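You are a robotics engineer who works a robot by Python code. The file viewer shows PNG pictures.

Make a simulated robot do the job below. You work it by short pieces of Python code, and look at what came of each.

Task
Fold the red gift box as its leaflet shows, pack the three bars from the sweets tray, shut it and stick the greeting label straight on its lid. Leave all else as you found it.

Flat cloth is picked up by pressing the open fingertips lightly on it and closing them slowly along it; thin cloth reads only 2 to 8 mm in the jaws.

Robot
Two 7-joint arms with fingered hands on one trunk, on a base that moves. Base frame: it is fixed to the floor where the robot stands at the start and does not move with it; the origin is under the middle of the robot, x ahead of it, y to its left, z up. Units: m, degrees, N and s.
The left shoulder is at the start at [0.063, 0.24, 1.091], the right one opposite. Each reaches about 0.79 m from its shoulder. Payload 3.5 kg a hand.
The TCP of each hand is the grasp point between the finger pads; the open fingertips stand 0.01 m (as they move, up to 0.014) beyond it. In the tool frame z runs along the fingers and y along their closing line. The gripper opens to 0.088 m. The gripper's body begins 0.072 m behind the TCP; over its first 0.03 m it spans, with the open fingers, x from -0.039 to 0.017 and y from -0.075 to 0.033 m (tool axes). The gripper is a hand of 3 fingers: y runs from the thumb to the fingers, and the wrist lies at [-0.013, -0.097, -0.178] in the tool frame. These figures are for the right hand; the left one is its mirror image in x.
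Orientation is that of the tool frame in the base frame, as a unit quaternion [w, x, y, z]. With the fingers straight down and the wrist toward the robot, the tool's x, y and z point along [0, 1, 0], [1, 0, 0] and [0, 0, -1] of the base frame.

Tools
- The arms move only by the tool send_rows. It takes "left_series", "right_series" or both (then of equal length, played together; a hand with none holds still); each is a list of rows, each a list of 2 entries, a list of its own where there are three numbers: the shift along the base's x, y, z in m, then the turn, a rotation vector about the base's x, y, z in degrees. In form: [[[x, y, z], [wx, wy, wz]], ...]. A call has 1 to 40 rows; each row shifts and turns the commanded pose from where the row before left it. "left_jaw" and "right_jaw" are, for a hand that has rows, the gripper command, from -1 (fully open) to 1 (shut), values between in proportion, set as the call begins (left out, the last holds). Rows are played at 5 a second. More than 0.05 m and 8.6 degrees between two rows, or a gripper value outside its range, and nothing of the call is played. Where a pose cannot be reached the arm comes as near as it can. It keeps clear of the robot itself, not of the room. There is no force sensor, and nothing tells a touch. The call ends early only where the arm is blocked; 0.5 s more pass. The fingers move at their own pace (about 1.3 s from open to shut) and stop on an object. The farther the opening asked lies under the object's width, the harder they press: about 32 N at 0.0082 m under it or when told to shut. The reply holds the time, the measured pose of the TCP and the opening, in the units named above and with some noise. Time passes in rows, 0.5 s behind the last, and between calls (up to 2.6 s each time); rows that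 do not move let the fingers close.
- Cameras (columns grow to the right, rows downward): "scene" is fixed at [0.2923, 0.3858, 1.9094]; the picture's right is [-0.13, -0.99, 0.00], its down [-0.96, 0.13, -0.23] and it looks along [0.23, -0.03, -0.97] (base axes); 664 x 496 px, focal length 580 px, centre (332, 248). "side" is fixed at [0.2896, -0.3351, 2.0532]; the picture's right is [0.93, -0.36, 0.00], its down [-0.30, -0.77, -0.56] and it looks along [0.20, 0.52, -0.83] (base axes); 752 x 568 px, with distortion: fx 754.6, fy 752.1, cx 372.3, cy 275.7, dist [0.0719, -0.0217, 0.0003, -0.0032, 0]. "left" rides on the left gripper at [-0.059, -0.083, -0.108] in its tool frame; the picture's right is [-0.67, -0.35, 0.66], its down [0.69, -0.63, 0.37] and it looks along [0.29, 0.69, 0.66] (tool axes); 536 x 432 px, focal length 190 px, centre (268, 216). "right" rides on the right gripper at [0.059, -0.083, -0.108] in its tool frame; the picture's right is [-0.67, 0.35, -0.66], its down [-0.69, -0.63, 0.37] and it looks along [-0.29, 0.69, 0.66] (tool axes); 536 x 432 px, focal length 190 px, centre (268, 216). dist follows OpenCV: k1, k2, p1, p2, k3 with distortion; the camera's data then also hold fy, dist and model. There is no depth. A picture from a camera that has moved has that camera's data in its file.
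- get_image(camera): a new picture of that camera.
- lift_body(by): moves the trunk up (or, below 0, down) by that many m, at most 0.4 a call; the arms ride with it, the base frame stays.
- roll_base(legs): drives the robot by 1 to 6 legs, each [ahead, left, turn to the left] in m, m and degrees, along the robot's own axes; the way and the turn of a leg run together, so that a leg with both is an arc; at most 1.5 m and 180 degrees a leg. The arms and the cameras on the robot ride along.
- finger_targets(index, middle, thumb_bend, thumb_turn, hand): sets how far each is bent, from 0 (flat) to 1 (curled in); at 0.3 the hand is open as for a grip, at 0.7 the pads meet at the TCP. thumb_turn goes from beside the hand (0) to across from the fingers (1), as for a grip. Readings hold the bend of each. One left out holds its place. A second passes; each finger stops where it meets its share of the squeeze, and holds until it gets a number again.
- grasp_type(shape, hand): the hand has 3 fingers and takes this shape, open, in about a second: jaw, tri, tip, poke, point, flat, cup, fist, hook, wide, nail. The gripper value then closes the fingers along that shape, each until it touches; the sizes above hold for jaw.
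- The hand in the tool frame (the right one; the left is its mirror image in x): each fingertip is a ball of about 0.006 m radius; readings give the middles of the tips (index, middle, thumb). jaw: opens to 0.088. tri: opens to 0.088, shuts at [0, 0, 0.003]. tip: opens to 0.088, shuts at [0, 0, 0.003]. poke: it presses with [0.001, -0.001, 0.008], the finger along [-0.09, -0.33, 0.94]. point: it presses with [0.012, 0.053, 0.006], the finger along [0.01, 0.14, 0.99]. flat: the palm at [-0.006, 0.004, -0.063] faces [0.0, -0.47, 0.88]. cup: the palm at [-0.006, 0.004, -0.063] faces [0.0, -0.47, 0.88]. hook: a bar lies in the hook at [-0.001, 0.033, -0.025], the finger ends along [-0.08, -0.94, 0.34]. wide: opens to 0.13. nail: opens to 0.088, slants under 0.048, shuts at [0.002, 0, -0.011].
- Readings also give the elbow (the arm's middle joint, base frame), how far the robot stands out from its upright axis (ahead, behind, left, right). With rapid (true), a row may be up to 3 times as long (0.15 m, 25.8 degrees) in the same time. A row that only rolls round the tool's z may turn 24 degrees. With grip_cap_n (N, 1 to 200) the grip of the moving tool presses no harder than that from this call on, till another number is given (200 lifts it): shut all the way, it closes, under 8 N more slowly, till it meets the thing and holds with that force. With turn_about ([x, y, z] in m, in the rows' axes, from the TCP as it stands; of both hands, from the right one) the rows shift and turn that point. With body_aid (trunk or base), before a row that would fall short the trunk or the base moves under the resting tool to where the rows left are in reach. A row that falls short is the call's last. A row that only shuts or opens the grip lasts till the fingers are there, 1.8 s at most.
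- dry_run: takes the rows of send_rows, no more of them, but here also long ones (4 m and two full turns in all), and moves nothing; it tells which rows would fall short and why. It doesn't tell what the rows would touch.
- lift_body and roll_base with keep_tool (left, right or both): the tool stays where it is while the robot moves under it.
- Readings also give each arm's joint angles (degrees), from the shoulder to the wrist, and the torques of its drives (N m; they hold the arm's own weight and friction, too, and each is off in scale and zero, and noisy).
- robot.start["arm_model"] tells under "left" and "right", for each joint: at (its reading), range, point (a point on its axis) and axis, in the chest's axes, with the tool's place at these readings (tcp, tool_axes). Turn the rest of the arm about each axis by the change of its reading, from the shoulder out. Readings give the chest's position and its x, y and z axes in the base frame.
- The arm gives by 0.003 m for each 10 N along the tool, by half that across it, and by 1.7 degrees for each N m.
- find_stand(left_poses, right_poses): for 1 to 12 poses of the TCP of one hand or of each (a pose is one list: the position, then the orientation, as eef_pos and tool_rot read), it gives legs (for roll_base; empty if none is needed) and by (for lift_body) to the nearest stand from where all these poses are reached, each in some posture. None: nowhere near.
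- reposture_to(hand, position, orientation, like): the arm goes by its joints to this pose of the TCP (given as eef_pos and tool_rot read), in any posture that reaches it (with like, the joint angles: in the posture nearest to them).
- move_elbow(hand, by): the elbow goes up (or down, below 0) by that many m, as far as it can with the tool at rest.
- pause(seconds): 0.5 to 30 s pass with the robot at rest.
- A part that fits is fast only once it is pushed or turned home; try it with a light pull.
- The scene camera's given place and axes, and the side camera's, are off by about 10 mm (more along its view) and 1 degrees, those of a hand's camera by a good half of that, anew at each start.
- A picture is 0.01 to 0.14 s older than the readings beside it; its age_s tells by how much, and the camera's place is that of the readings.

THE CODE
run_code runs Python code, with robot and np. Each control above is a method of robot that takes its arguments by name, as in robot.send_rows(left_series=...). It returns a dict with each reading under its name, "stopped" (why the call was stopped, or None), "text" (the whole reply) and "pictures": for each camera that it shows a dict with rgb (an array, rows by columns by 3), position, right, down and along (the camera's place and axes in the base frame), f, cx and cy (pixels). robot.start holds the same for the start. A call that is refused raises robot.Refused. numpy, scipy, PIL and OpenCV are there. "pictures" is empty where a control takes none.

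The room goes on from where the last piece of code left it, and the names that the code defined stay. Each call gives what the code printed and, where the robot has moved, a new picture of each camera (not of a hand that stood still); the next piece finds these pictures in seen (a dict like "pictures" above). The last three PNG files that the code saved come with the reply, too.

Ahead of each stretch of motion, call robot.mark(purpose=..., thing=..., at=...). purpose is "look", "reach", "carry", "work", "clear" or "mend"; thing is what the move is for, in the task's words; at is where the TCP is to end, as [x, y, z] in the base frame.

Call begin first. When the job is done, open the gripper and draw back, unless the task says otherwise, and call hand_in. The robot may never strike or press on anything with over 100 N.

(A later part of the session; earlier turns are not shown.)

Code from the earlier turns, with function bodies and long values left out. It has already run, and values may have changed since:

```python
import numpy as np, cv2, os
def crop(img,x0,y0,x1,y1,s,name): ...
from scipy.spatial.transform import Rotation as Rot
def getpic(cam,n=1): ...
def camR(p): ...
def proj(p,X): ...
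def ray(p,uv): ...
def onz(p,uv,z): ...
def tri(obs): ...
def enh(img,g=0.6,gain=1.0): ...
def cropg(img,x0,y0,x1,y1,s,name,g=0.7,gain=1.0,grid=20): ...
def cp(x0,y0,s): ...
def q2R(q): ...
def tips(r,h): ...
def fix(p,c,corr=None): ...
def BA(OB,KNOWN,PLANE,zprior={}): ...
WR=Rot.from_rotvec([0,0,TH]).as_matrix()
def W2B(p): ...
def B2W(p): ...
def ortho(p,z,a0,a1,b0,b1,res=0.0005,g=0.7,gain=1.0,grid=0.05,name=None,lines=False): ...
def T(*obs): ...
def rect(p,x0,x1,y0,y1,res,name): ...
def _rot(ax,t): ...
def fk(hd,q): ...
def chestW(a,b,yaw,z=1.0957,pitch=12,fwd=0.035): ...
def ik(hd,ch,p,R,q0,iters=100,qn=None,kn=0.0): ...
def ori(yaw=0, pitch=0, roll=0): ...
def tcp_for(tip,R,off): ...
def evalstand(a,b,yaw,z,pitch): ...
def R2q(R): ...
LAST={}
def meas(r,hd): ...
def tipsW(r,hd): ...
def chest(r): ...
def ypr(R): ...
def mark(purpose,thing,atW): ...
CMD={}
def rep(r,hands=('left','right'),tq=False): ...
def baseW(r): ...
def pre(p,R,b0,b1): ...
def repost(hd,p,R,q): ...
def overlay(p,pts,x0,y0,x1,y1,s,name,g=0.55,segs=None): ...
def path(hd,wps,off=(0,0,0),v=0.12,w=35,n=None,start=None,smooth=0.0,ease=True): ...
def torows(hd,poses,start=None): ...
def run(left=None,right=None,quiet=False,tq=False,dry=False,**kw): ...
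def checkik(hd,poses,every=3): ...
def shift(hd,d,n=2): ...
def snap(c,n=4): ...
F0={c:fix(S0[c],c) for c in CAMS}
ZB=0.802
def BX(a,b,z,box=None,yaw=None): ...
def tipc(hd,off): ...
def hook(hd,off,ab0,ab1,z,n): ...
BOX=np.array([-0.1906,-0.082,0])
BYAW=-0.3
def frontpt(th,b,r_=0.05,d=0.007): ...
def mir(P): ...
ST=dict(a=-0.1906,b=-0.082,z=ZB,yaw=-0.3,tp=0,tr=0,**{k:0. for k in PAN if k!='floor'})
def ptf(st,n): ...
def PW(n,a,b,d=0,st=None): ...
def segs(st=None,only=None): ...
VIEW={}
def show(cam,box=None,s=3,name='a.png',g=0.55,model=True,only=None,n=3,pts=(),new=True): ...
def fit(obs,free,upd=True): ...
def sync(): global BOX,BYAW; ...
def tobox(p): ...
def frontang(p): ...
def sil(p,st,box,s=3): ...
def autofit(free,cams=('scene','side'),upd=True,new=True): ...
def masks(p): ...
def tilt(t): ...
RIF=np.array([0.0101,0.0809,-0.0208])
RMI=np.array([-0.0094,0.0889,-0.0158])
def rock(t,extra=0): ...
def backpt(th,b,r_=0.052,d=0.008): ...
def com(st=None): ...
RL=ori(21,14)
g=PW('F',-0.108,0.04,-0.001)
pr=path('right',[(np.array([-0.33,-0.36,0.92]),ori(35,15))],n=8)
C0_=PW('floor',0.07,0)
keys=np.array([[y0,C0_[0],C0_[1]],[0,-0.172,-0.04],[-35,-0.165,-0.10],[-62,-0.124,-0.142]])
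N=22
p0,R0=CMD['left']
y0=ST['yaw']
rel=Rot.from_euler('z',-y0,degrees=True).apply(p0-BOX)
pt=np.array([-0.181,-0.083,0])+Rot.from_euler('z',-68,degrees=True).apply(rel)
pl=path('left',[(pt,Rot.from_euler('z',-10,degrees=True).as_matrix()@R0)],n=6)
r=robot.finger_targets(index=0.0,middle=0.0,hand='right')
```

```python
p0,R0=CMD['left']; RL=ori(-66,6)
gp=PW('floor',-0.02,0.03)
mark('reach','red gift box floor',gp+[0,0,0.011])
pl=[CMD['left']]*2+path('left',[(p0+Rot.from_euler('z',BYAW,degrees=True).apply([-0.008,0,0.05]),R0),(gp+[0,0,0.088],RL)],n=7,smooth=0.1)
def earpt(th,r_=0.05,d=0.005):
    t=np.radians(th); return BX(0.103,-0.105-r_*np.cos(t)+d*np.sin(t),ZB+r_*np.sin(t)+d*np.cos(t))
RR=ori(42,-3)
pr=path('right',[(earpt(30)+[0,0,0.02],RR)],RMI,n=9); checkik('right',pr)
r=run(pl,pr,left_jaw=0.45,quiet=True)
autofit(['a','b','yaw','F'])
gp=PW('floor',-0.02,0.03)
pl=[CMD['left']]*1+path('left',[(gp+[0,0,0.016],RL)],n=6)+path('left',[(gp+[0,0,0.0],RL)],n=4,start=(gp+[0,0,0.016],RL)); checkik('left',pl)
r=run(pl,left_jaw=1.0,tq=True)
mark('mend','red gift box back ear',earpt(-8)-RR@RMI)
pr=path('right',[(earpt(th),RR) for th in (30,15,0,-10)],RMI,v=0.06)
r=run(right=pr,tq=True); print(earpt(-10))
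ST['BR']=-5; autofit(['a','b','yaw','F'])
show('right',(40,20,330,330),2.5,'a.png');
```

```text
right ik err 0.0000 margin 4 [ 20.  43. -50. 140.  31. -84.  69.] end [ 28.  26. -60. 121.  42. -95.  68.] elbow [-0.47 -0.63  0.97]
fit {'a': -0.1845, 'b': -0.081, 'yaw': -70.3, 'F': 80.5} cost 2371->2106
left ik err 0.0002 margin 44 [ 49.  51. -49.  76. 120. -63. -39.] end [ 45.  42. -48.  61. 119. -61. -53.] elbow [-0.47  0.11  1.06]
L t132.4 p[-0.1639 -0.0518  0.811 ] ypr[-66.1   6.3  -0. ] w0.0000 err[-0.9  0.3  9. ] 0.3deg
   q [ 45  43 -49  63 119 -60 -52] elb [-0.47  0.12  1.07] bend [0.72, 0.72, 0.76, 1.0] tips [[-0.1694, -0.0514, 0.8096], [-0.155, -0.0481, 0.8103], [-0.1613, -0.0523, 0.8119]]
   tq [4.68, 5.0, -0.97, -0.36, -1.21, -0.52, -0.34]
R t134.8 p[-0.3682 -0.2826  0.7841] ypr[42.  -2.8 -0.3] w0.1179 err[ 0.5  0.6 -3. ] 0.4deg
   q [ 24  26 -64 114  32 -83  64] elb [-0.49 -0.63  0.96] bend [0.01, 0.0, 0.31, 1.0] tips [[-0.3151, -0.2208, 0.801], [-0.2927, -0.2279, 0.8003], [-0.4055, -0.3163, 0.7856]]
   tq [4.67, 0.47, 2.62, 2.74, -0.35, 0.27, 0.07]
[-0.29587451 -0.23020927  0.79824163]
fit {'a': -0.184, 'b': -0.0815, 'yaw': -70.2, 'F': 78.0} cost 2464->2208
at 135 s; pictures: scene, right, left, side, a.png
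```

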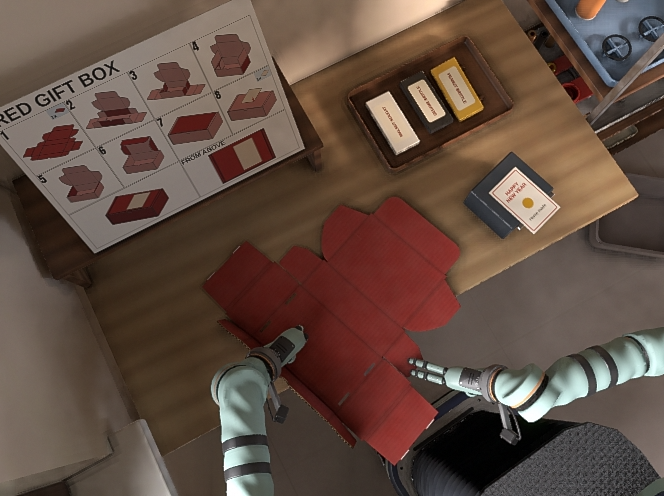

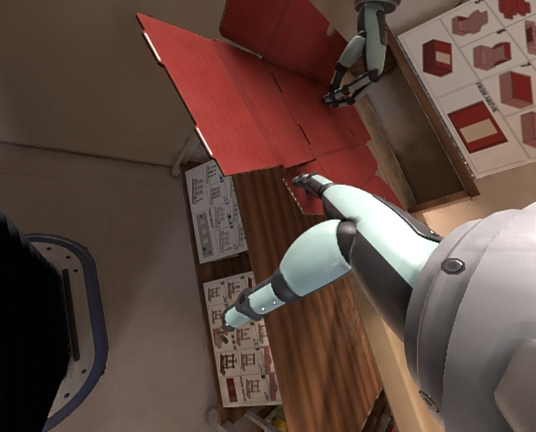

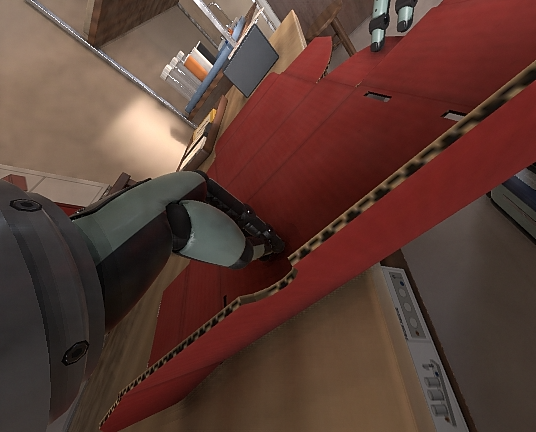

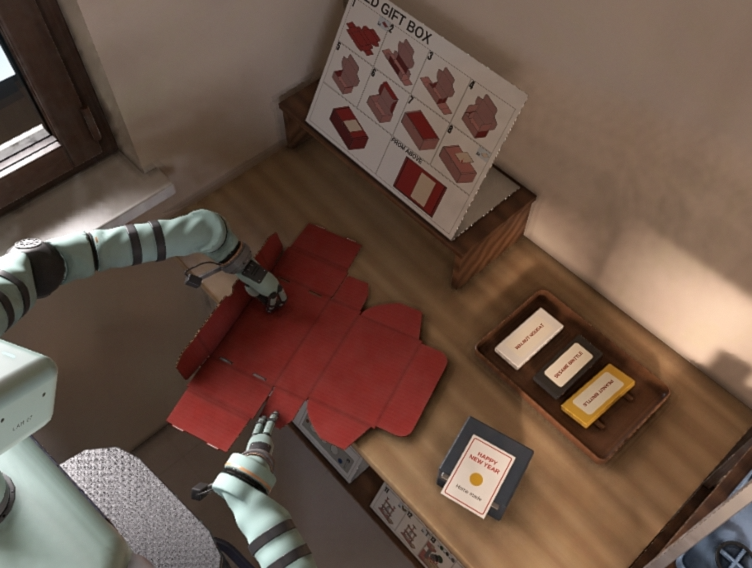

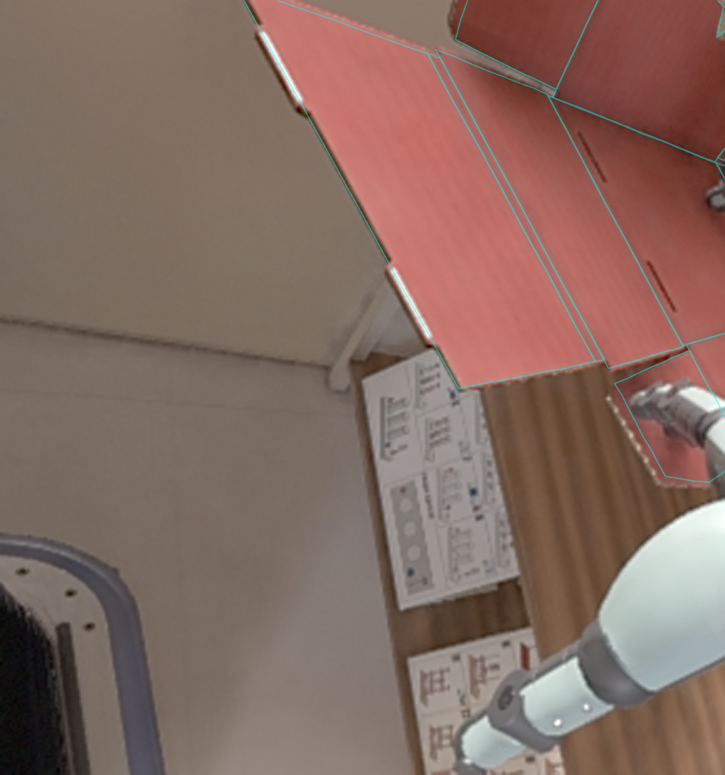

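```python
pr=path('right',[(earpt(th,0.047),RR) for th in (-20,-30,-39)],RMI,v=0.06)
r=run(right=pr,tq=True); print(tobox(tipsW(r,'right')[1]))
pr=path('right',[(earpt(th,0.05),RR) for th in (-20,0)]+[(BX(0.108,-0.172,0.818),RR),(BX(0.112,-0.195,0.806),ori(42,6))],RMI,v=0.08,smooth=0.1)
mark('reach','red gift box back wall',pr[-1][0])
r=run(right=pr)
ST['BR']=3
show('right',(130,60,400,300),3,'a.png');
```

```text
R t135.9 p[-0.3578 -0.2804  0.7632] ypr[42.  -2.6 -0.4] w0.1179 err[ 0.2  0.1 -2. ] 0.5deg
   q [ 25  26 -65 109  30 -78  62] elb [-0.49 -0.63  0.96] bend [0.01, 0.0, 0.31, 1.0] tips [[-0.3048, -0.2186, 0.7803], [-0.2834, -0.2248, 0.7787], [-0.3951, -0.3141, 0.7646]]
   tq [4.3, 0.63, 2.17, 2.63, -0.34, 0.34, 0.1]
[ 0.10110891 -0.14210594  0.77874859]
R t137.9 p[-0.3989 -0.3028  0.7778] ypr[41.9  6.2 -0.3] w0.1179 err[ 1.3  1.2 -3.2] 0.4deg
   q [ 16  33 -68 121  13 -71  66] elb [-0.53 -0.67  0.96] bend [0.01, 0.0, 0.31, 1.0] tips [[-0.3485, -0.2435, 0.8071], [-0.3275, -0.2513, 0.803], [-0.4359, -0.3363, 0.7715]]
at 138 s; pictures: scene, right, side, a.png
```

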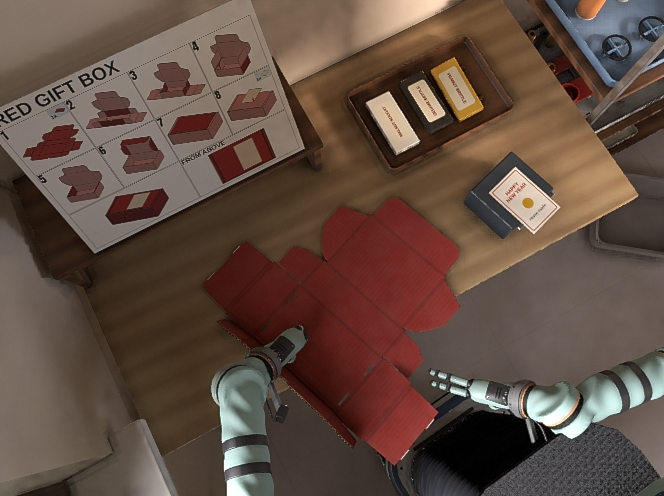

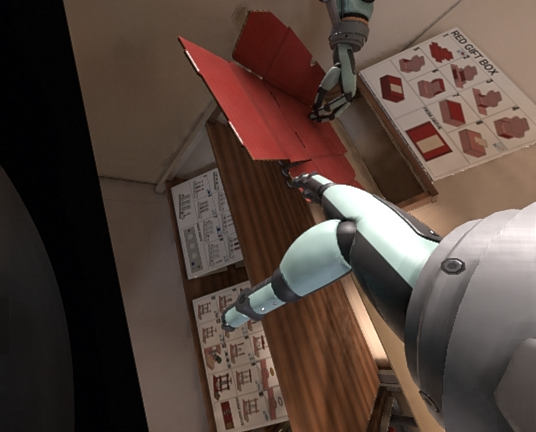

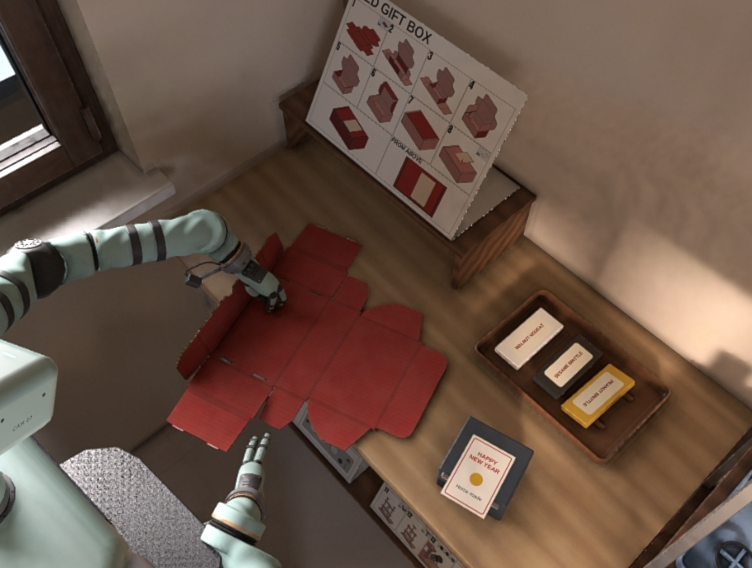

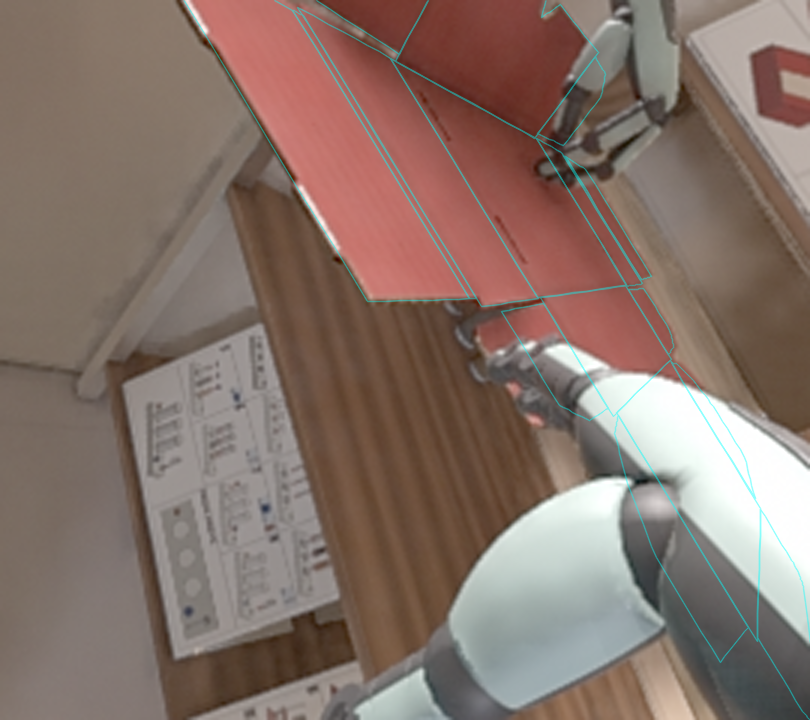

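```python
fit([('right',(478,330),'BR',.075,-.172)],['BR'])
p=VIEW['right'][0]
for uv in [(452,305),(465,335),(480,372)]:
    d=WR.T@ray(p,VIEW['right'][1](*uv)); o=B2W(p['position']); print([np.round(o+d*(a-o[0])/d[0],3).tolist() for a in (-0.22,-0.1,0.1)])
autofit(['a','b','yaw','BR'])
def rot_tip(th,b,r_=0.054,d=0.007): return backpt(th,b,r_,d)
RA=ori(42,22)
wpA=[(BX(0.124,-0.19,0.772),ori(42,14)),(BX(0.124,-0.13,0.776),RA),(rot_tip(-8,-0.101),RA)]
print([np.round(w[0],3) for w in wpA])
wpB=[(rot_tip(0,-0.099),RA),(rot_tip(15,-0.096),RA),(rot_tip(30,-0.094),ori(46,20)),(rot_tip(45,-0.092),ori(52,16)),(rot_tip(60,-0.088),ori(58,11))]
wpC=[(rot_tip(75,-0.07),ori(64,5)),(rot_tip(88,-0.04),ori(70,0)),(rot_tip(100,-0.02),ori(72,-2)),(rot_tip(125,-0.01),ori(72,-5))]
for w in wpB+wpC:
    R=w[1]; t=w[0]; print(np.round(t,3),'thumb',np.round(t+R@(np.array([0,-0.05,0.001])-RMI),3),'idx',np.round(tobox(t+R@(RIF-RMI)),3),'cam',np.round(t+R@(np.array([0.059,-0.083,-0.108])-RMI),3),'wrist',np.round(t+R@(np.array([-0.013,-0.097,-0.178])-RMI),3))
pr=path('right',wpA+wpB+wpC,RMI,v=0.08); checkik('right',pr)
```

```text
{'BR': -7.4} res [-0.4 -0.5]
[[-0.22, -0.127, 0.735], [-0.1, -0.048, 0.673], [0.1, 0.085, 0.57]]
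[[-0.22, -0.151, 0.736], [-0.1, -0.081, 0.674], [0.1, 0.036, 0.571]]
[[-0.22, -0.178, 0.736], [-0.1, -0.119, 0.674], [0.1, -0.021, 0.57]]
fit {'a': -0.184, 'b': -0.0815, 'yaw': -70.2, 'BR': -9.4} cost 1973->1961
[array([-0.321, -0.263,  0.772]), array([-0.264, -0.242,  0.776]), array([-0.238, -0.231,  0.788])]
[-0.235 -0.231  0.795] thumb [-0.333 -0.306  0.727] idx [ 0.109 -0.115  0.797] cam [-0.425 -0.31   0.816] wrist [-0.406 -0.39   0.876]
[-0.232 -0.23   0.809] thumb [-0.33  -0.305  0.742] idx [ 0.109 -0.112  0.811] cam [-0.422 -0.309  0.83 ] wrist [-0.403 -0.389  0.89 ]
[-0.232 -0.226  0.823] thumb [-0.325 -0.309  0.76 ] idx [ 0.106 -0.111  0.825] cam [-0.415 -0.317  0.851] wrist [-0.389 -0.394  0.912]
[-0.232 -0.219  0.835] thumb [-0.319 -0.314  0.781] idx [ 0.101 -0.11   0.838] cam [-0.404 -0.327  0.876] wrist [-0.367 -0.397  0.94 ]
[-0.232 -0.208  0.845] thumb [-0.311 -0.316  0.802] idx [ 0.093 -0.107  0.849] cam [-0.389 -0.33   0.903] wrist [-0.342 -0.391  0.969]
[-0.219 -0.19   0.852] thumb [-0.288 -0.309  0.824] idx [ 0.082 -0.09   0.857] cam [-0.359 -0.321  0.929] wrist [-0.303 -0.371  0.998]
[-0.195 -0.169  0.856] thumb [-0.251 -0.296  0.839] idx [ 0.072 -0.06   0.861] cam [-0.318 -0.307  0.948] wrist [-0.255 -0.345  1.018]
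[-0.18  -0.151  0.856] thumb [-0.232 -0.281  0.844] idx [ 0.061 -0.04   0.862] cam [-0.297 -0.291  0.955] wrist [-0.232 -0.324  1.025]
[-0.178 -0.127  0.85 ] thumb [-0.231 -0.257  0.846] idx [ 0.038 -0.03   0.856] cam [-0.294 -0.261  0.957] wrist [-0.228 -0.29   1.028]
right ik err 0.0001 margin 26 [ 16.  34. -68. 118.   9. -66.  66.] end [  85.   22. -104.   76.   91.  -30.   17.] elbow [-0.31 -0.52  1.18]
at 138 s; pictures: none, as the robot has not moved
```

```python
ST['BR']=-8
RA=ori(42,22,-8)
wpA=[(BX(0.124,-0.19,0.772),ori(42,14,-4)),(BX(0.124,-0.13,0.776),RA),(rot_tip(-8,-0.101),RA),(rot_tip(0,-0.099),RA),(rot_tip(16,-0.096),RA)]
pr=path('right',wpA,RMI,v=0.08,smooth=0.08,ease=False)
def itip(th,b,r_=0.050): return backpt(th,b,r_,0.006)
wpB=[(itip(32,-0.097,0.047),ori(46,20,-4)),(itip(45,-0.092),ori(52,16)),(itip(62,-0.086),ori(58,11))]
pr+=path('right',wpB,RIF,v=0.05,w=20,start=pr[-1],ease=False)
mark('work','red gift box back wall',pr[-1][0])
r=run(shift('left',[0,0,-0.003],2),pr,tq=True); print(tobox(tipsW(r,'right')).round(3))
ST['B']=55; autofit(['a','b','yaw','B','lid','BR'])
show('right',(60,0,400,300),2.5,'a.png'); show('side',s=3,name='b.png');
```

```text
L t141.6 p[-0.1602 -0.0504  0.8119] ypr[-66.2   6.4   0.2] w0.0000 err[ 2.8  1.7 12.9] 0.5deg
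   q [ 45  43 -49  63 120 -60 -53] elb [-0.47  0.12  1.06] bend [0.73, 0.72, 0.76, 1.0] tips [[-0.1664, -0.0487, 0.81], [-0.1512, -0.0467, 0.8113], [-0.1575, -0.0509, 0.8128]]
   tq [2.12, 2.82, -3.62, -0.92, -1.28, -1.24, -0.24]
R t141.6 p[-0.2622 -0.2728  0.8041] ypr[57.9 11.1 -0.1] w0.1182 err[ 0.8 -0.4 -3.4] 0.2deg
   q [ 51  39 -81 101  28 -38  57] elb [-0.38 -0.65  1.06] bend [0.0, 0.0, 0.31, 1.0] tips [[-0.2274, -0.2064, 0.8399], [-0.2087, -0.2063, 0.8379], [-0.2882, -0.3146, 0.7936]]
   tq [9.6, 0.59, 6.6, 2.93, -0.69, 1.31, 0.08]
[[ 0.103 -0.083  0.84 ]
 [ 0.109 -0.066  0.838]
 [ 0.184 -0.177  0.794]]
fit {'a': -0.1815, 'b': -0.0785, 'yaw': -68.8, 'B': 65.5, 'lid': -2.0, 'BR': 6.0} cost 10038->1885
at 142 s; pictures: scene, right, side, a.png, b.png
```

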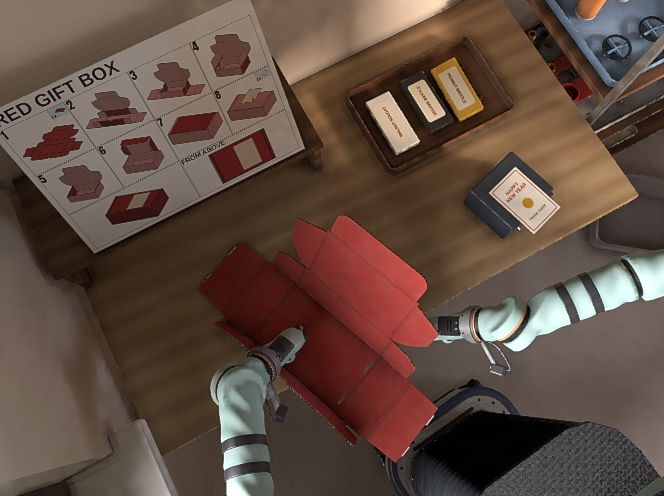

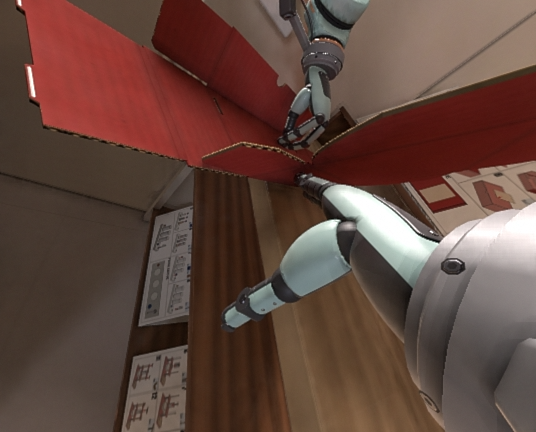

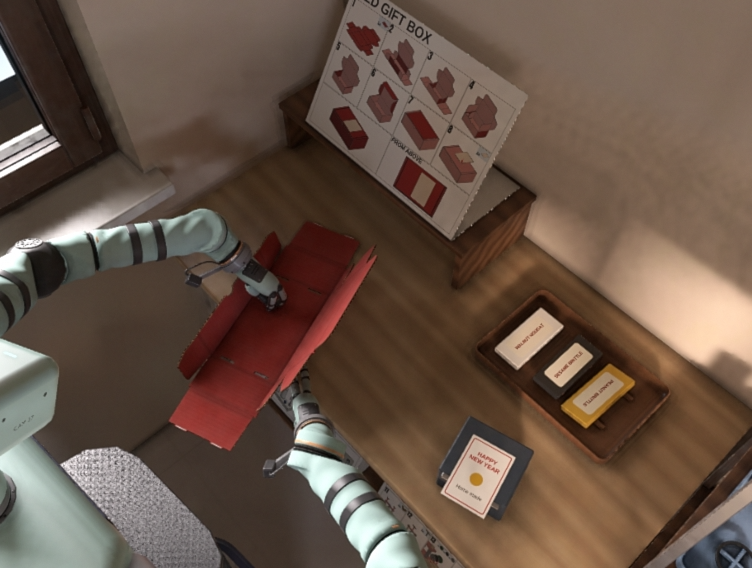

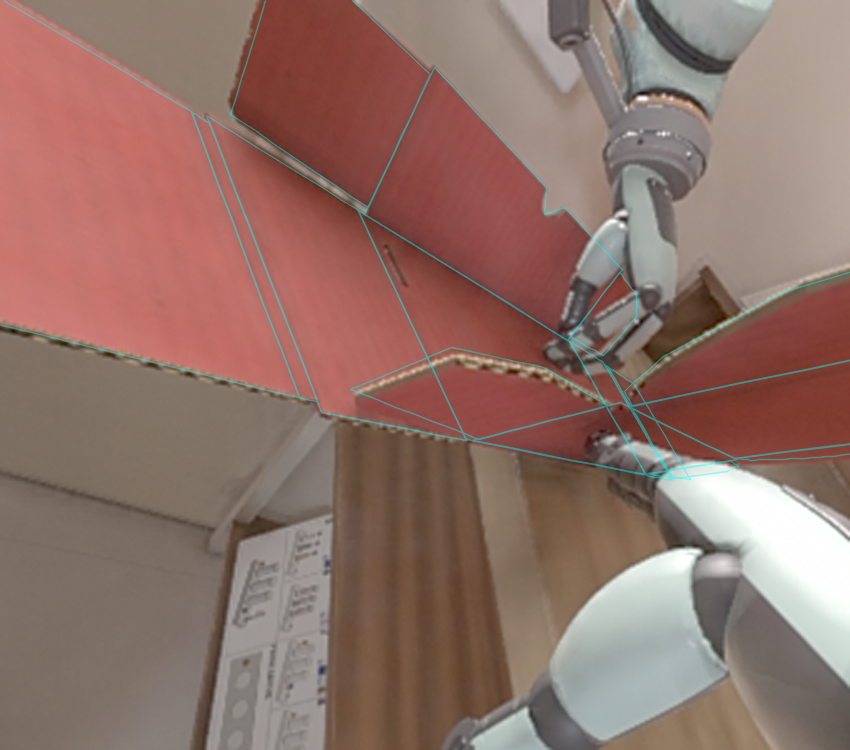

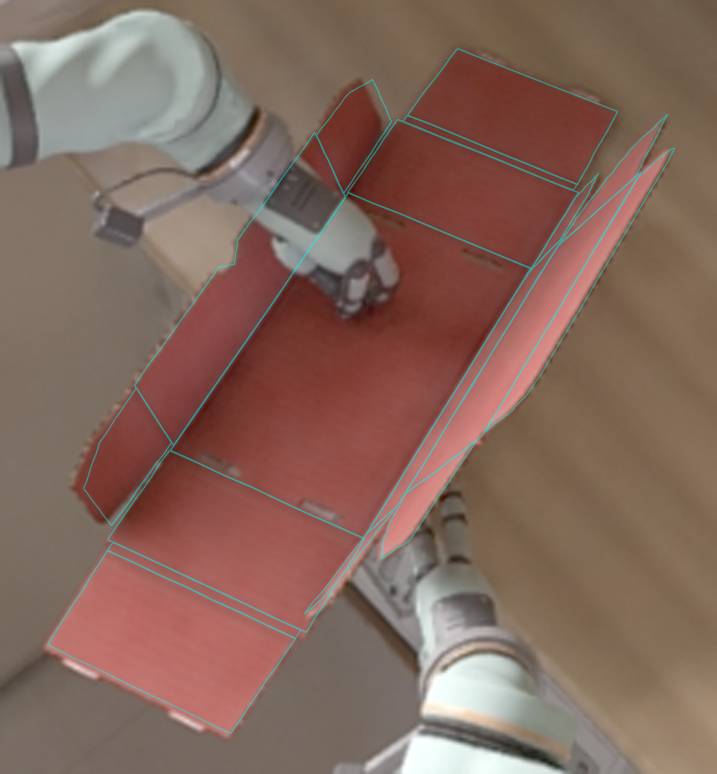

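```python
wpC=[(itip(78,-0.072,0.051),ori(63,5)),(itip(92,-0.055,0.053),ori(68,0)),(itip(106,-0.04,0.054),ori(70,-3)),(itip(124,-0.03,0.054),ori(70,-6))]
pr=path('right',wpC,RIF,v=0.05,w=20); checkik('right',pr)
p0,R0=CMD['left']; tp0=p0+R0@np.array([0,0,0.004])
pl=[CMD['left']]*4+path('left',[(tp0,ori(-66,13))],[0,0,0.004],n=len(pr)-5)
mark('work','red gift box back wall',pr[-1][0])
r=run(pl,pr,tq=True); print(tobox(tipsW(r,'right')).round(3))
ST['B']=118; autofit(['a','b','yaw','B','lid'])
show('right',(60,0,400,300),2.5,'a.png'); show('side',s=3,name='b.png');
```

```text
right ik err 0.0001 margin 40 [  86.   24. -107.   79.   86.  -26.   23.] end [  86.   21. -107.   76.   92.  -29.   20.] elbow [-0.31 -0.51  1.19]
L t144.7 p[-0.1625 -0.0487  0.8102] ypr[-66.1  13.1   0.1] w0.0000 err[ 0.7  2.9 11.3] 0.2deg
   q [ 42  42 -43  61 126 -61 -61] elb [-0.48  0.12  1.05] bend [0.73, 0.72, 0.76, 1.0] tips [[-0.1687, -0.0473, 0.8079], [-0.1535, -0.0451, 0.8096], [-0.1599, -0.0491, 0.8113]]
   tq [3.32, 3.37, -2.81, -0.34, -1.46, -0.66, -0.33]
R t144.7 p[-0.21   -0.2097  0.8376] ypr[69.6 -5.6  0.3] w0.1245 err[ 2.2  2.  -0.3] 0.6deg
   q [  86   22 -106   76   90  -28   22] elb [-0.31 -0.51  1.18] bend [0.0, 0.0, 0.31, 1.0] tips [[-0.1988, -0.121, 0.856], [-0.1698, -0.128, 0.8458], [-0.2273, -0.2568, 0.8416]]
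   tq [8.85, 1.79, 3.62, -0.01, -0.15, 0.15, -0.11]
[[ 0.033 -0.032  0.856]
 [ 0.05  -0.007  0.846]
 [ 0.15  -0.107  0.842]]
fit {'a': -0.184, 'b': -0.0775, 'yaw': -70.6, 'B': 120.5, 'lid': 9.5} cost 5531->926
at 145 s; pictures: scene, right, left, side, a.png, b.png
```

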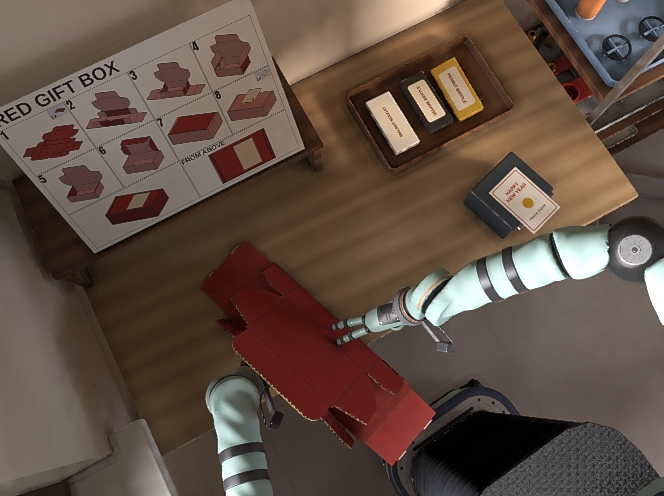

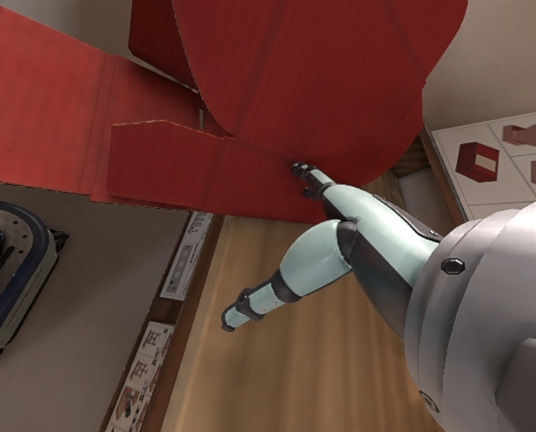

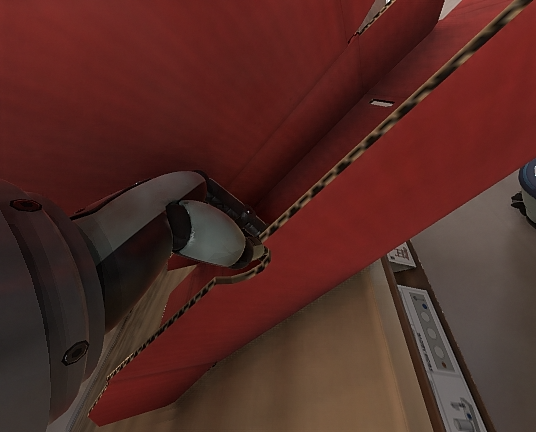

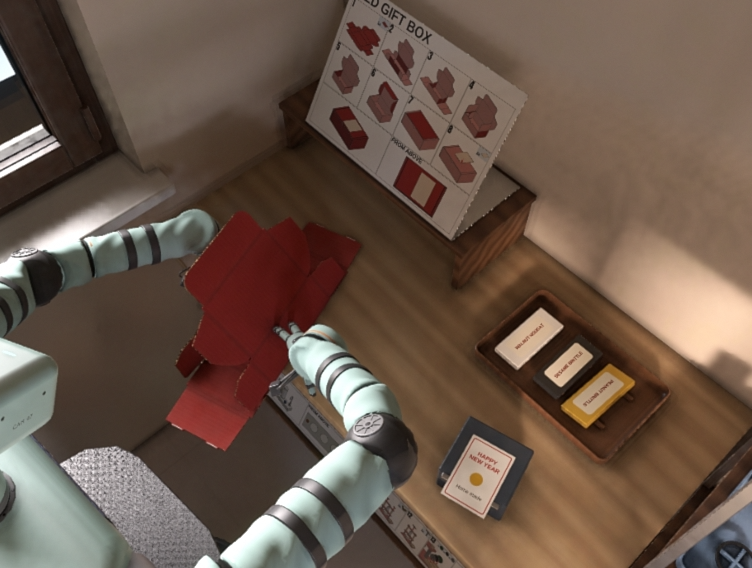

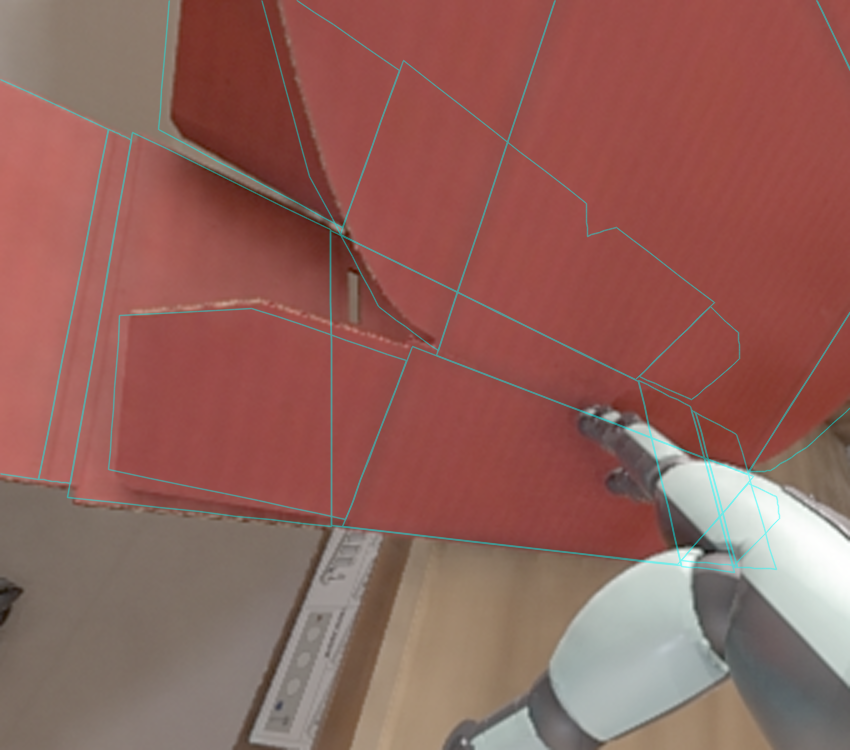

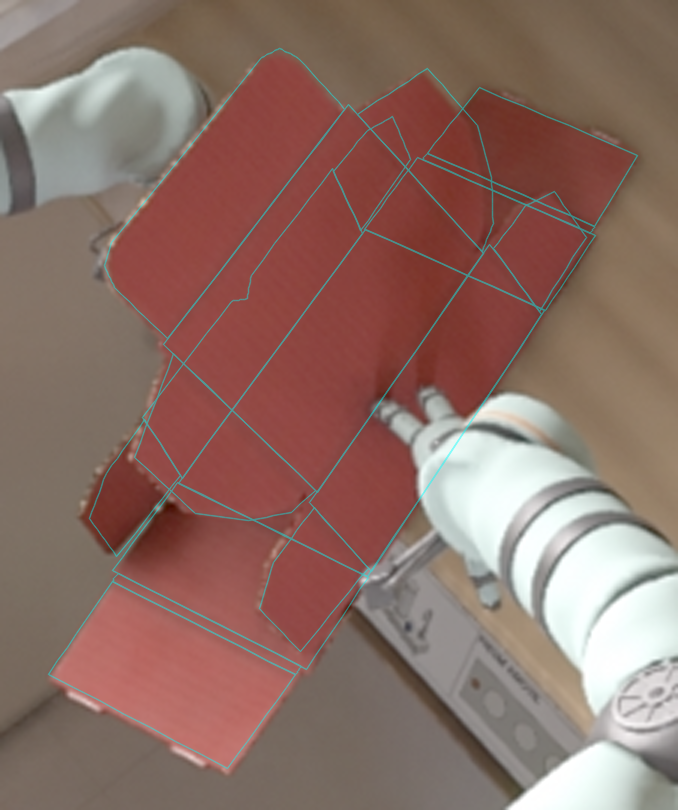

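```python
ST.update(B=128,lid=0)
def onpanel(n,a,b,st,R,tipsT,gap=0.0,side=-1):
    """TCP pose with the tips' mean over (a,b) of panel n and the leading tip touching its outer face"""
    Rp,t=ptf(dict(ST,**st),n); T_=np.array([R@x for x in tipsT])@Rp; m=T_.mean(0)
    lead=T_[:,2].max() if side<0 else T_[:,2].min()
    z=(-0.0075-gap) if side<0 else (0.0055+gap)
    return Rp@np.array([a-m[0],b-m[1],z-lead])+t,R
RT2=[RIF,RMI]
wp=[(itip(112,-0.035,0.052),ori(70,-4)),(itip(90,-0.055,0.050),ori(68,0)),(itip(70,-0.085,0.047),ori(62,4)),(itip(55,-0.115,0.046),ori(58,6))]
pr=path('right',wp,RIF,v=0.08,w=25,ease=False)
pr+=path('right',[onpanel('BR',0.107,-0.148,dict(B=68,BR=0),ori(56,4),RT2,0.008)],n=2,start=pr[-1])
checkik('right',pr)
p0,R0=CMD['left']
pl=[CMD['left']]*3+path('left',[(p0+R0@np.array([0,0,0.004])+[0,0,0.003],ori(-66,3))],[0,0,0.004],n=len(pr)-4)
mark('reach','red gift box back ear',pr[-1][0])
r=run(pl,pr)
ST.update(B=68,BR=0); autofit(['a','b','yaw','B','lid','BR','F'])
show('right',(60,0,400,300),2.5,'a.png');
```

```text
right ik err 0.0001 margin 30 [ 52.  41. -88. 114.  28. -54.  72.] end [ 52.  41. -88. 114.  28. -54.  72.] elbow [-0.38 -0.66  1.07]
L t147.1 p[-0.162  -0.0513  0.8099] ypr[-66.1   3.1   0.2] w0.0000 err[0.9 0.9 7.9] 0.3deg
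   q [ 47  43 -51  64 116 -60 -48] elb [-0.46  0.12  1.07] bend [0.73, 0.72, 0.76, 1.0] tips [[-0.1684, -0.0496, 0.8083], [-0.1531, -0.0476, 0.8092], [-0.1594, -0.0519, 0.8107]]
R t147.1 p[-0.3347 -0.2903  0.802 ] ypr[56.   4.3 -0.3] w0.1198 err[ 1.   3.1 -2.6] 0.4deg
   q [ 51  41 -87 115  28 -55  71] elb [-0.39 -0.66  1.06] bend [0.0, 0.0, 0.31, 1.0] tips [[-0.301, -0.2171, 0.8314], [-0.2781, -0.2229, 0.8246], [-0.3625, -0.332, 0.7973]]
fit {'a': -0.183, 'b': -0.0798, 'yaw': -70.6, 'B': 59.5, 'lid': -9.5, 'BR': 2.0, 'F': 77.0} cost 13110->2232
at 148 s; pictures: scene, right, left, side, a.png
```

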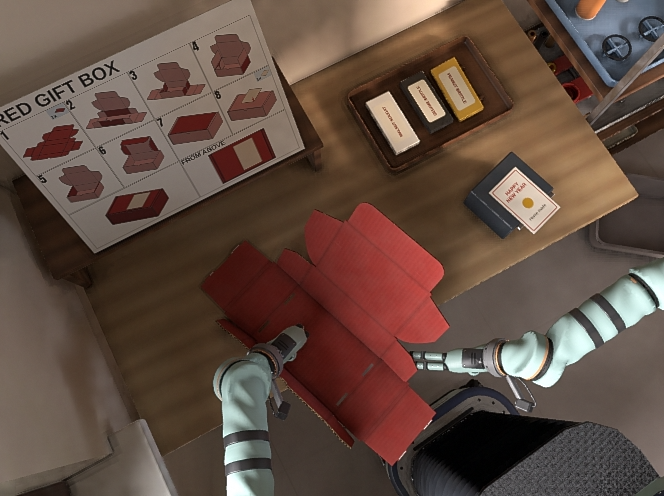

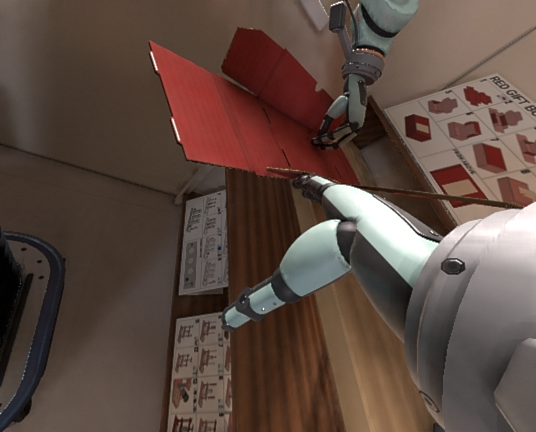

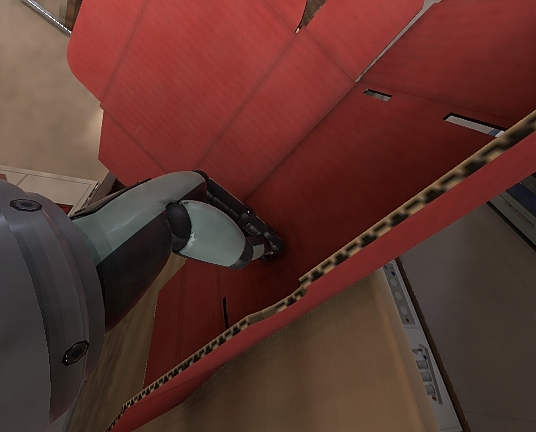

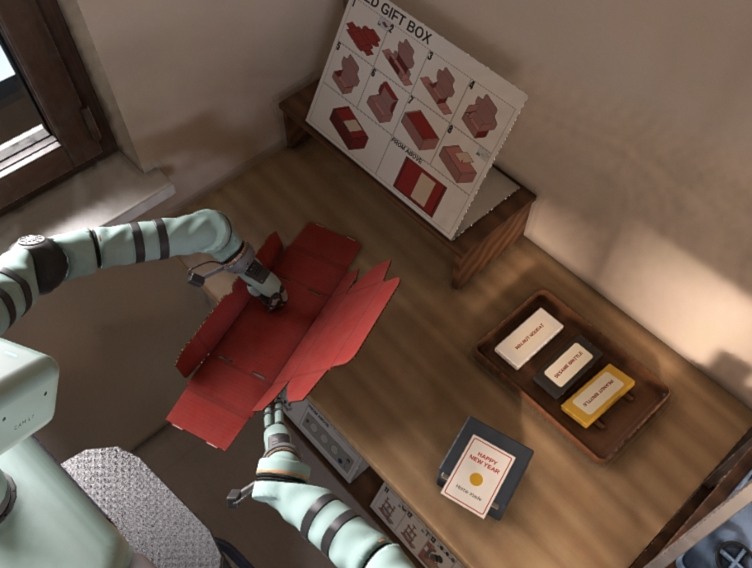

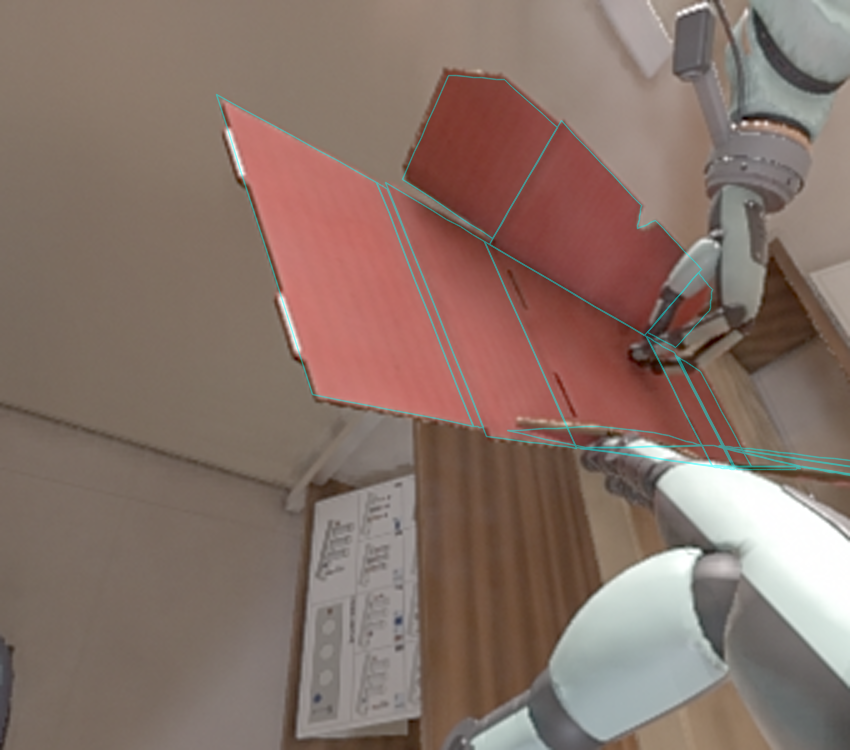

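```python
autofit(['B','lid','T','BR'],cams=('scene','side','left'))
show('left',(40,0,460,260),2.2,'a.png',g=0.5); show('scene',s=3,name='b.png');
```

```text
fit {'B': 59.5, 'lid': -9.5, 'T': 0.0, 'BR': 2.0} cost 3201->3201
at 148 s; pictures: a.png, b.png
```

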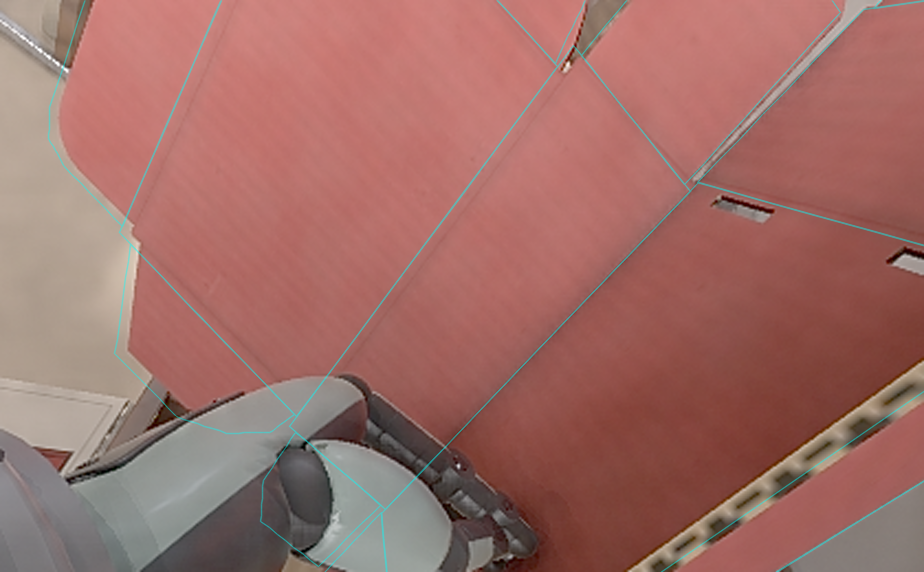

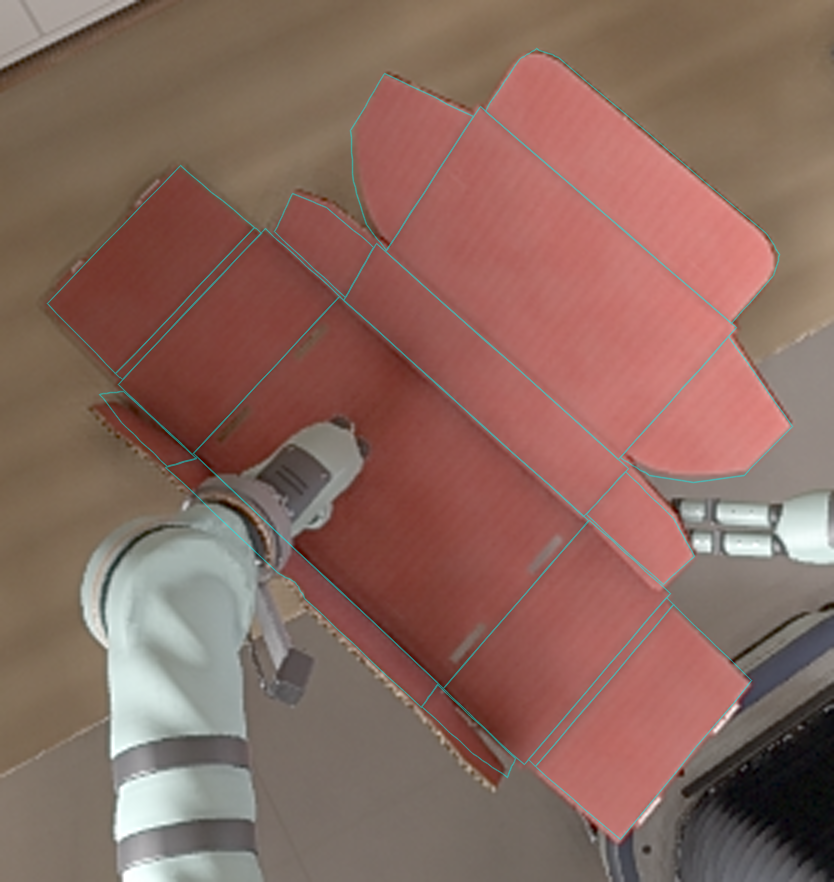

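```python
ST.update(B=57,lid=-5,F=71)
keys=[(10,60,54,3),(30,63,50,0),(55,63,42,-3),(80,59,35,-6),(105,54,28,-8),(122,51,24,-8),(138,48,22,-8)]
wp=[onpanel('BR',0.103,-0.152,dict(B=th,BR=e),ori(y,p),RT2) for e,th,y,p in keys]
for w in wp: print(np.round(tobox(w[0]+w[1]@RIF),3),np.round(tobox(w[0]+w[1]@RMI),3),'wrist',np.round(w[0]+w[1]@np.array([-0.013,-0.097,-0.178]),2))
pr=path('right',wp,v=0.09,w=30); checkik('right',pr)
mark('work','red gift box back ear',pr[-1][0])
r=run(right=pr,tq=True); print(tobox(tipsW(r,'right')).round(3))
ST.update(B=50,BR=130); autofit(['a','b','yaw','B','lid'])
show('left',(200,0,536,240),2.5,'a.png',g=0.5,only=['floor','B','BR','OR','DR']); show('right',(100,60,400,300),2.5,'b.png',only=['floor','B','BR','OR','DR']);
```

```text
[ 0.084 -0.162  0.832] [ 0.095 -0.144  0.827] wrist [-0.4  -0.38  0.98]
[ 0.065 -0.159  0.841] [ 0.077 -0.142  0.836] wrist [-0.41 -0.34  1.  ]
[ 0.047 -0.147  0.85 ] [ 0.062 -0.132  0.844] wrist [-0.42 -0.3   1.02]
[ 0.04  -0.131  0.856] [ 0.057 -0.119  0.851] wrist [-0.41 -0.27  1.03]
[ 0.04  -0.112  0.861] [ 0.058 -0.102  0.855] wrist [-0.4  -0.25  1.04]
[ 0.044 -0.098  0.862] [ 0.062 -0.089  0.855] wrist [-0.39 -0.24  1.04]
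[ 0.05  -0.086  0.859] [ 0.069 -0.077  0.853] wrist [-0.38 -0.23  1.04]
right ik err 0.0002 margin 28 [ 51.  34. -85. 116.  36. -71.  79.] end [  55.   13.  -73.  100.   57. -104.  106.] elbow [-0.37 -0.52  1.03]
R t150.1 p[-0.3202 -0.1934  0.8487] ypr[22.1 -8.  -0.1] w0.1181 err[ 0.2  1.9 -1.4] 0.1deg
   q [  55   13  -73  100   56 -104  107] elb [-0.38 -0.52  1.04] bend [0.0, 0.04, 0.31, 1.0] tips [[-0.2469, -0.1528, 0.8579], [-0.2368, -0.171, 0.8491], [-0.3664, -0.2123, 0.8548]]
   tq [6.82, 0.6, 4.05, 1.89, -0.6, 0.12, 0.08]
[[ 0.048 -0.084  0.858]
 [ 0.068 -0.081  0.849]
 [ 0.064 -0.217  0.855]]
fit {'a': -0.1827, 'b': -0.0823, 'yaw': -70.4, 'B': 47.5, 'lid': -4.5} cost 4899->3207
at 151 s; pictures: scene, right, side, a.png, b.png
```

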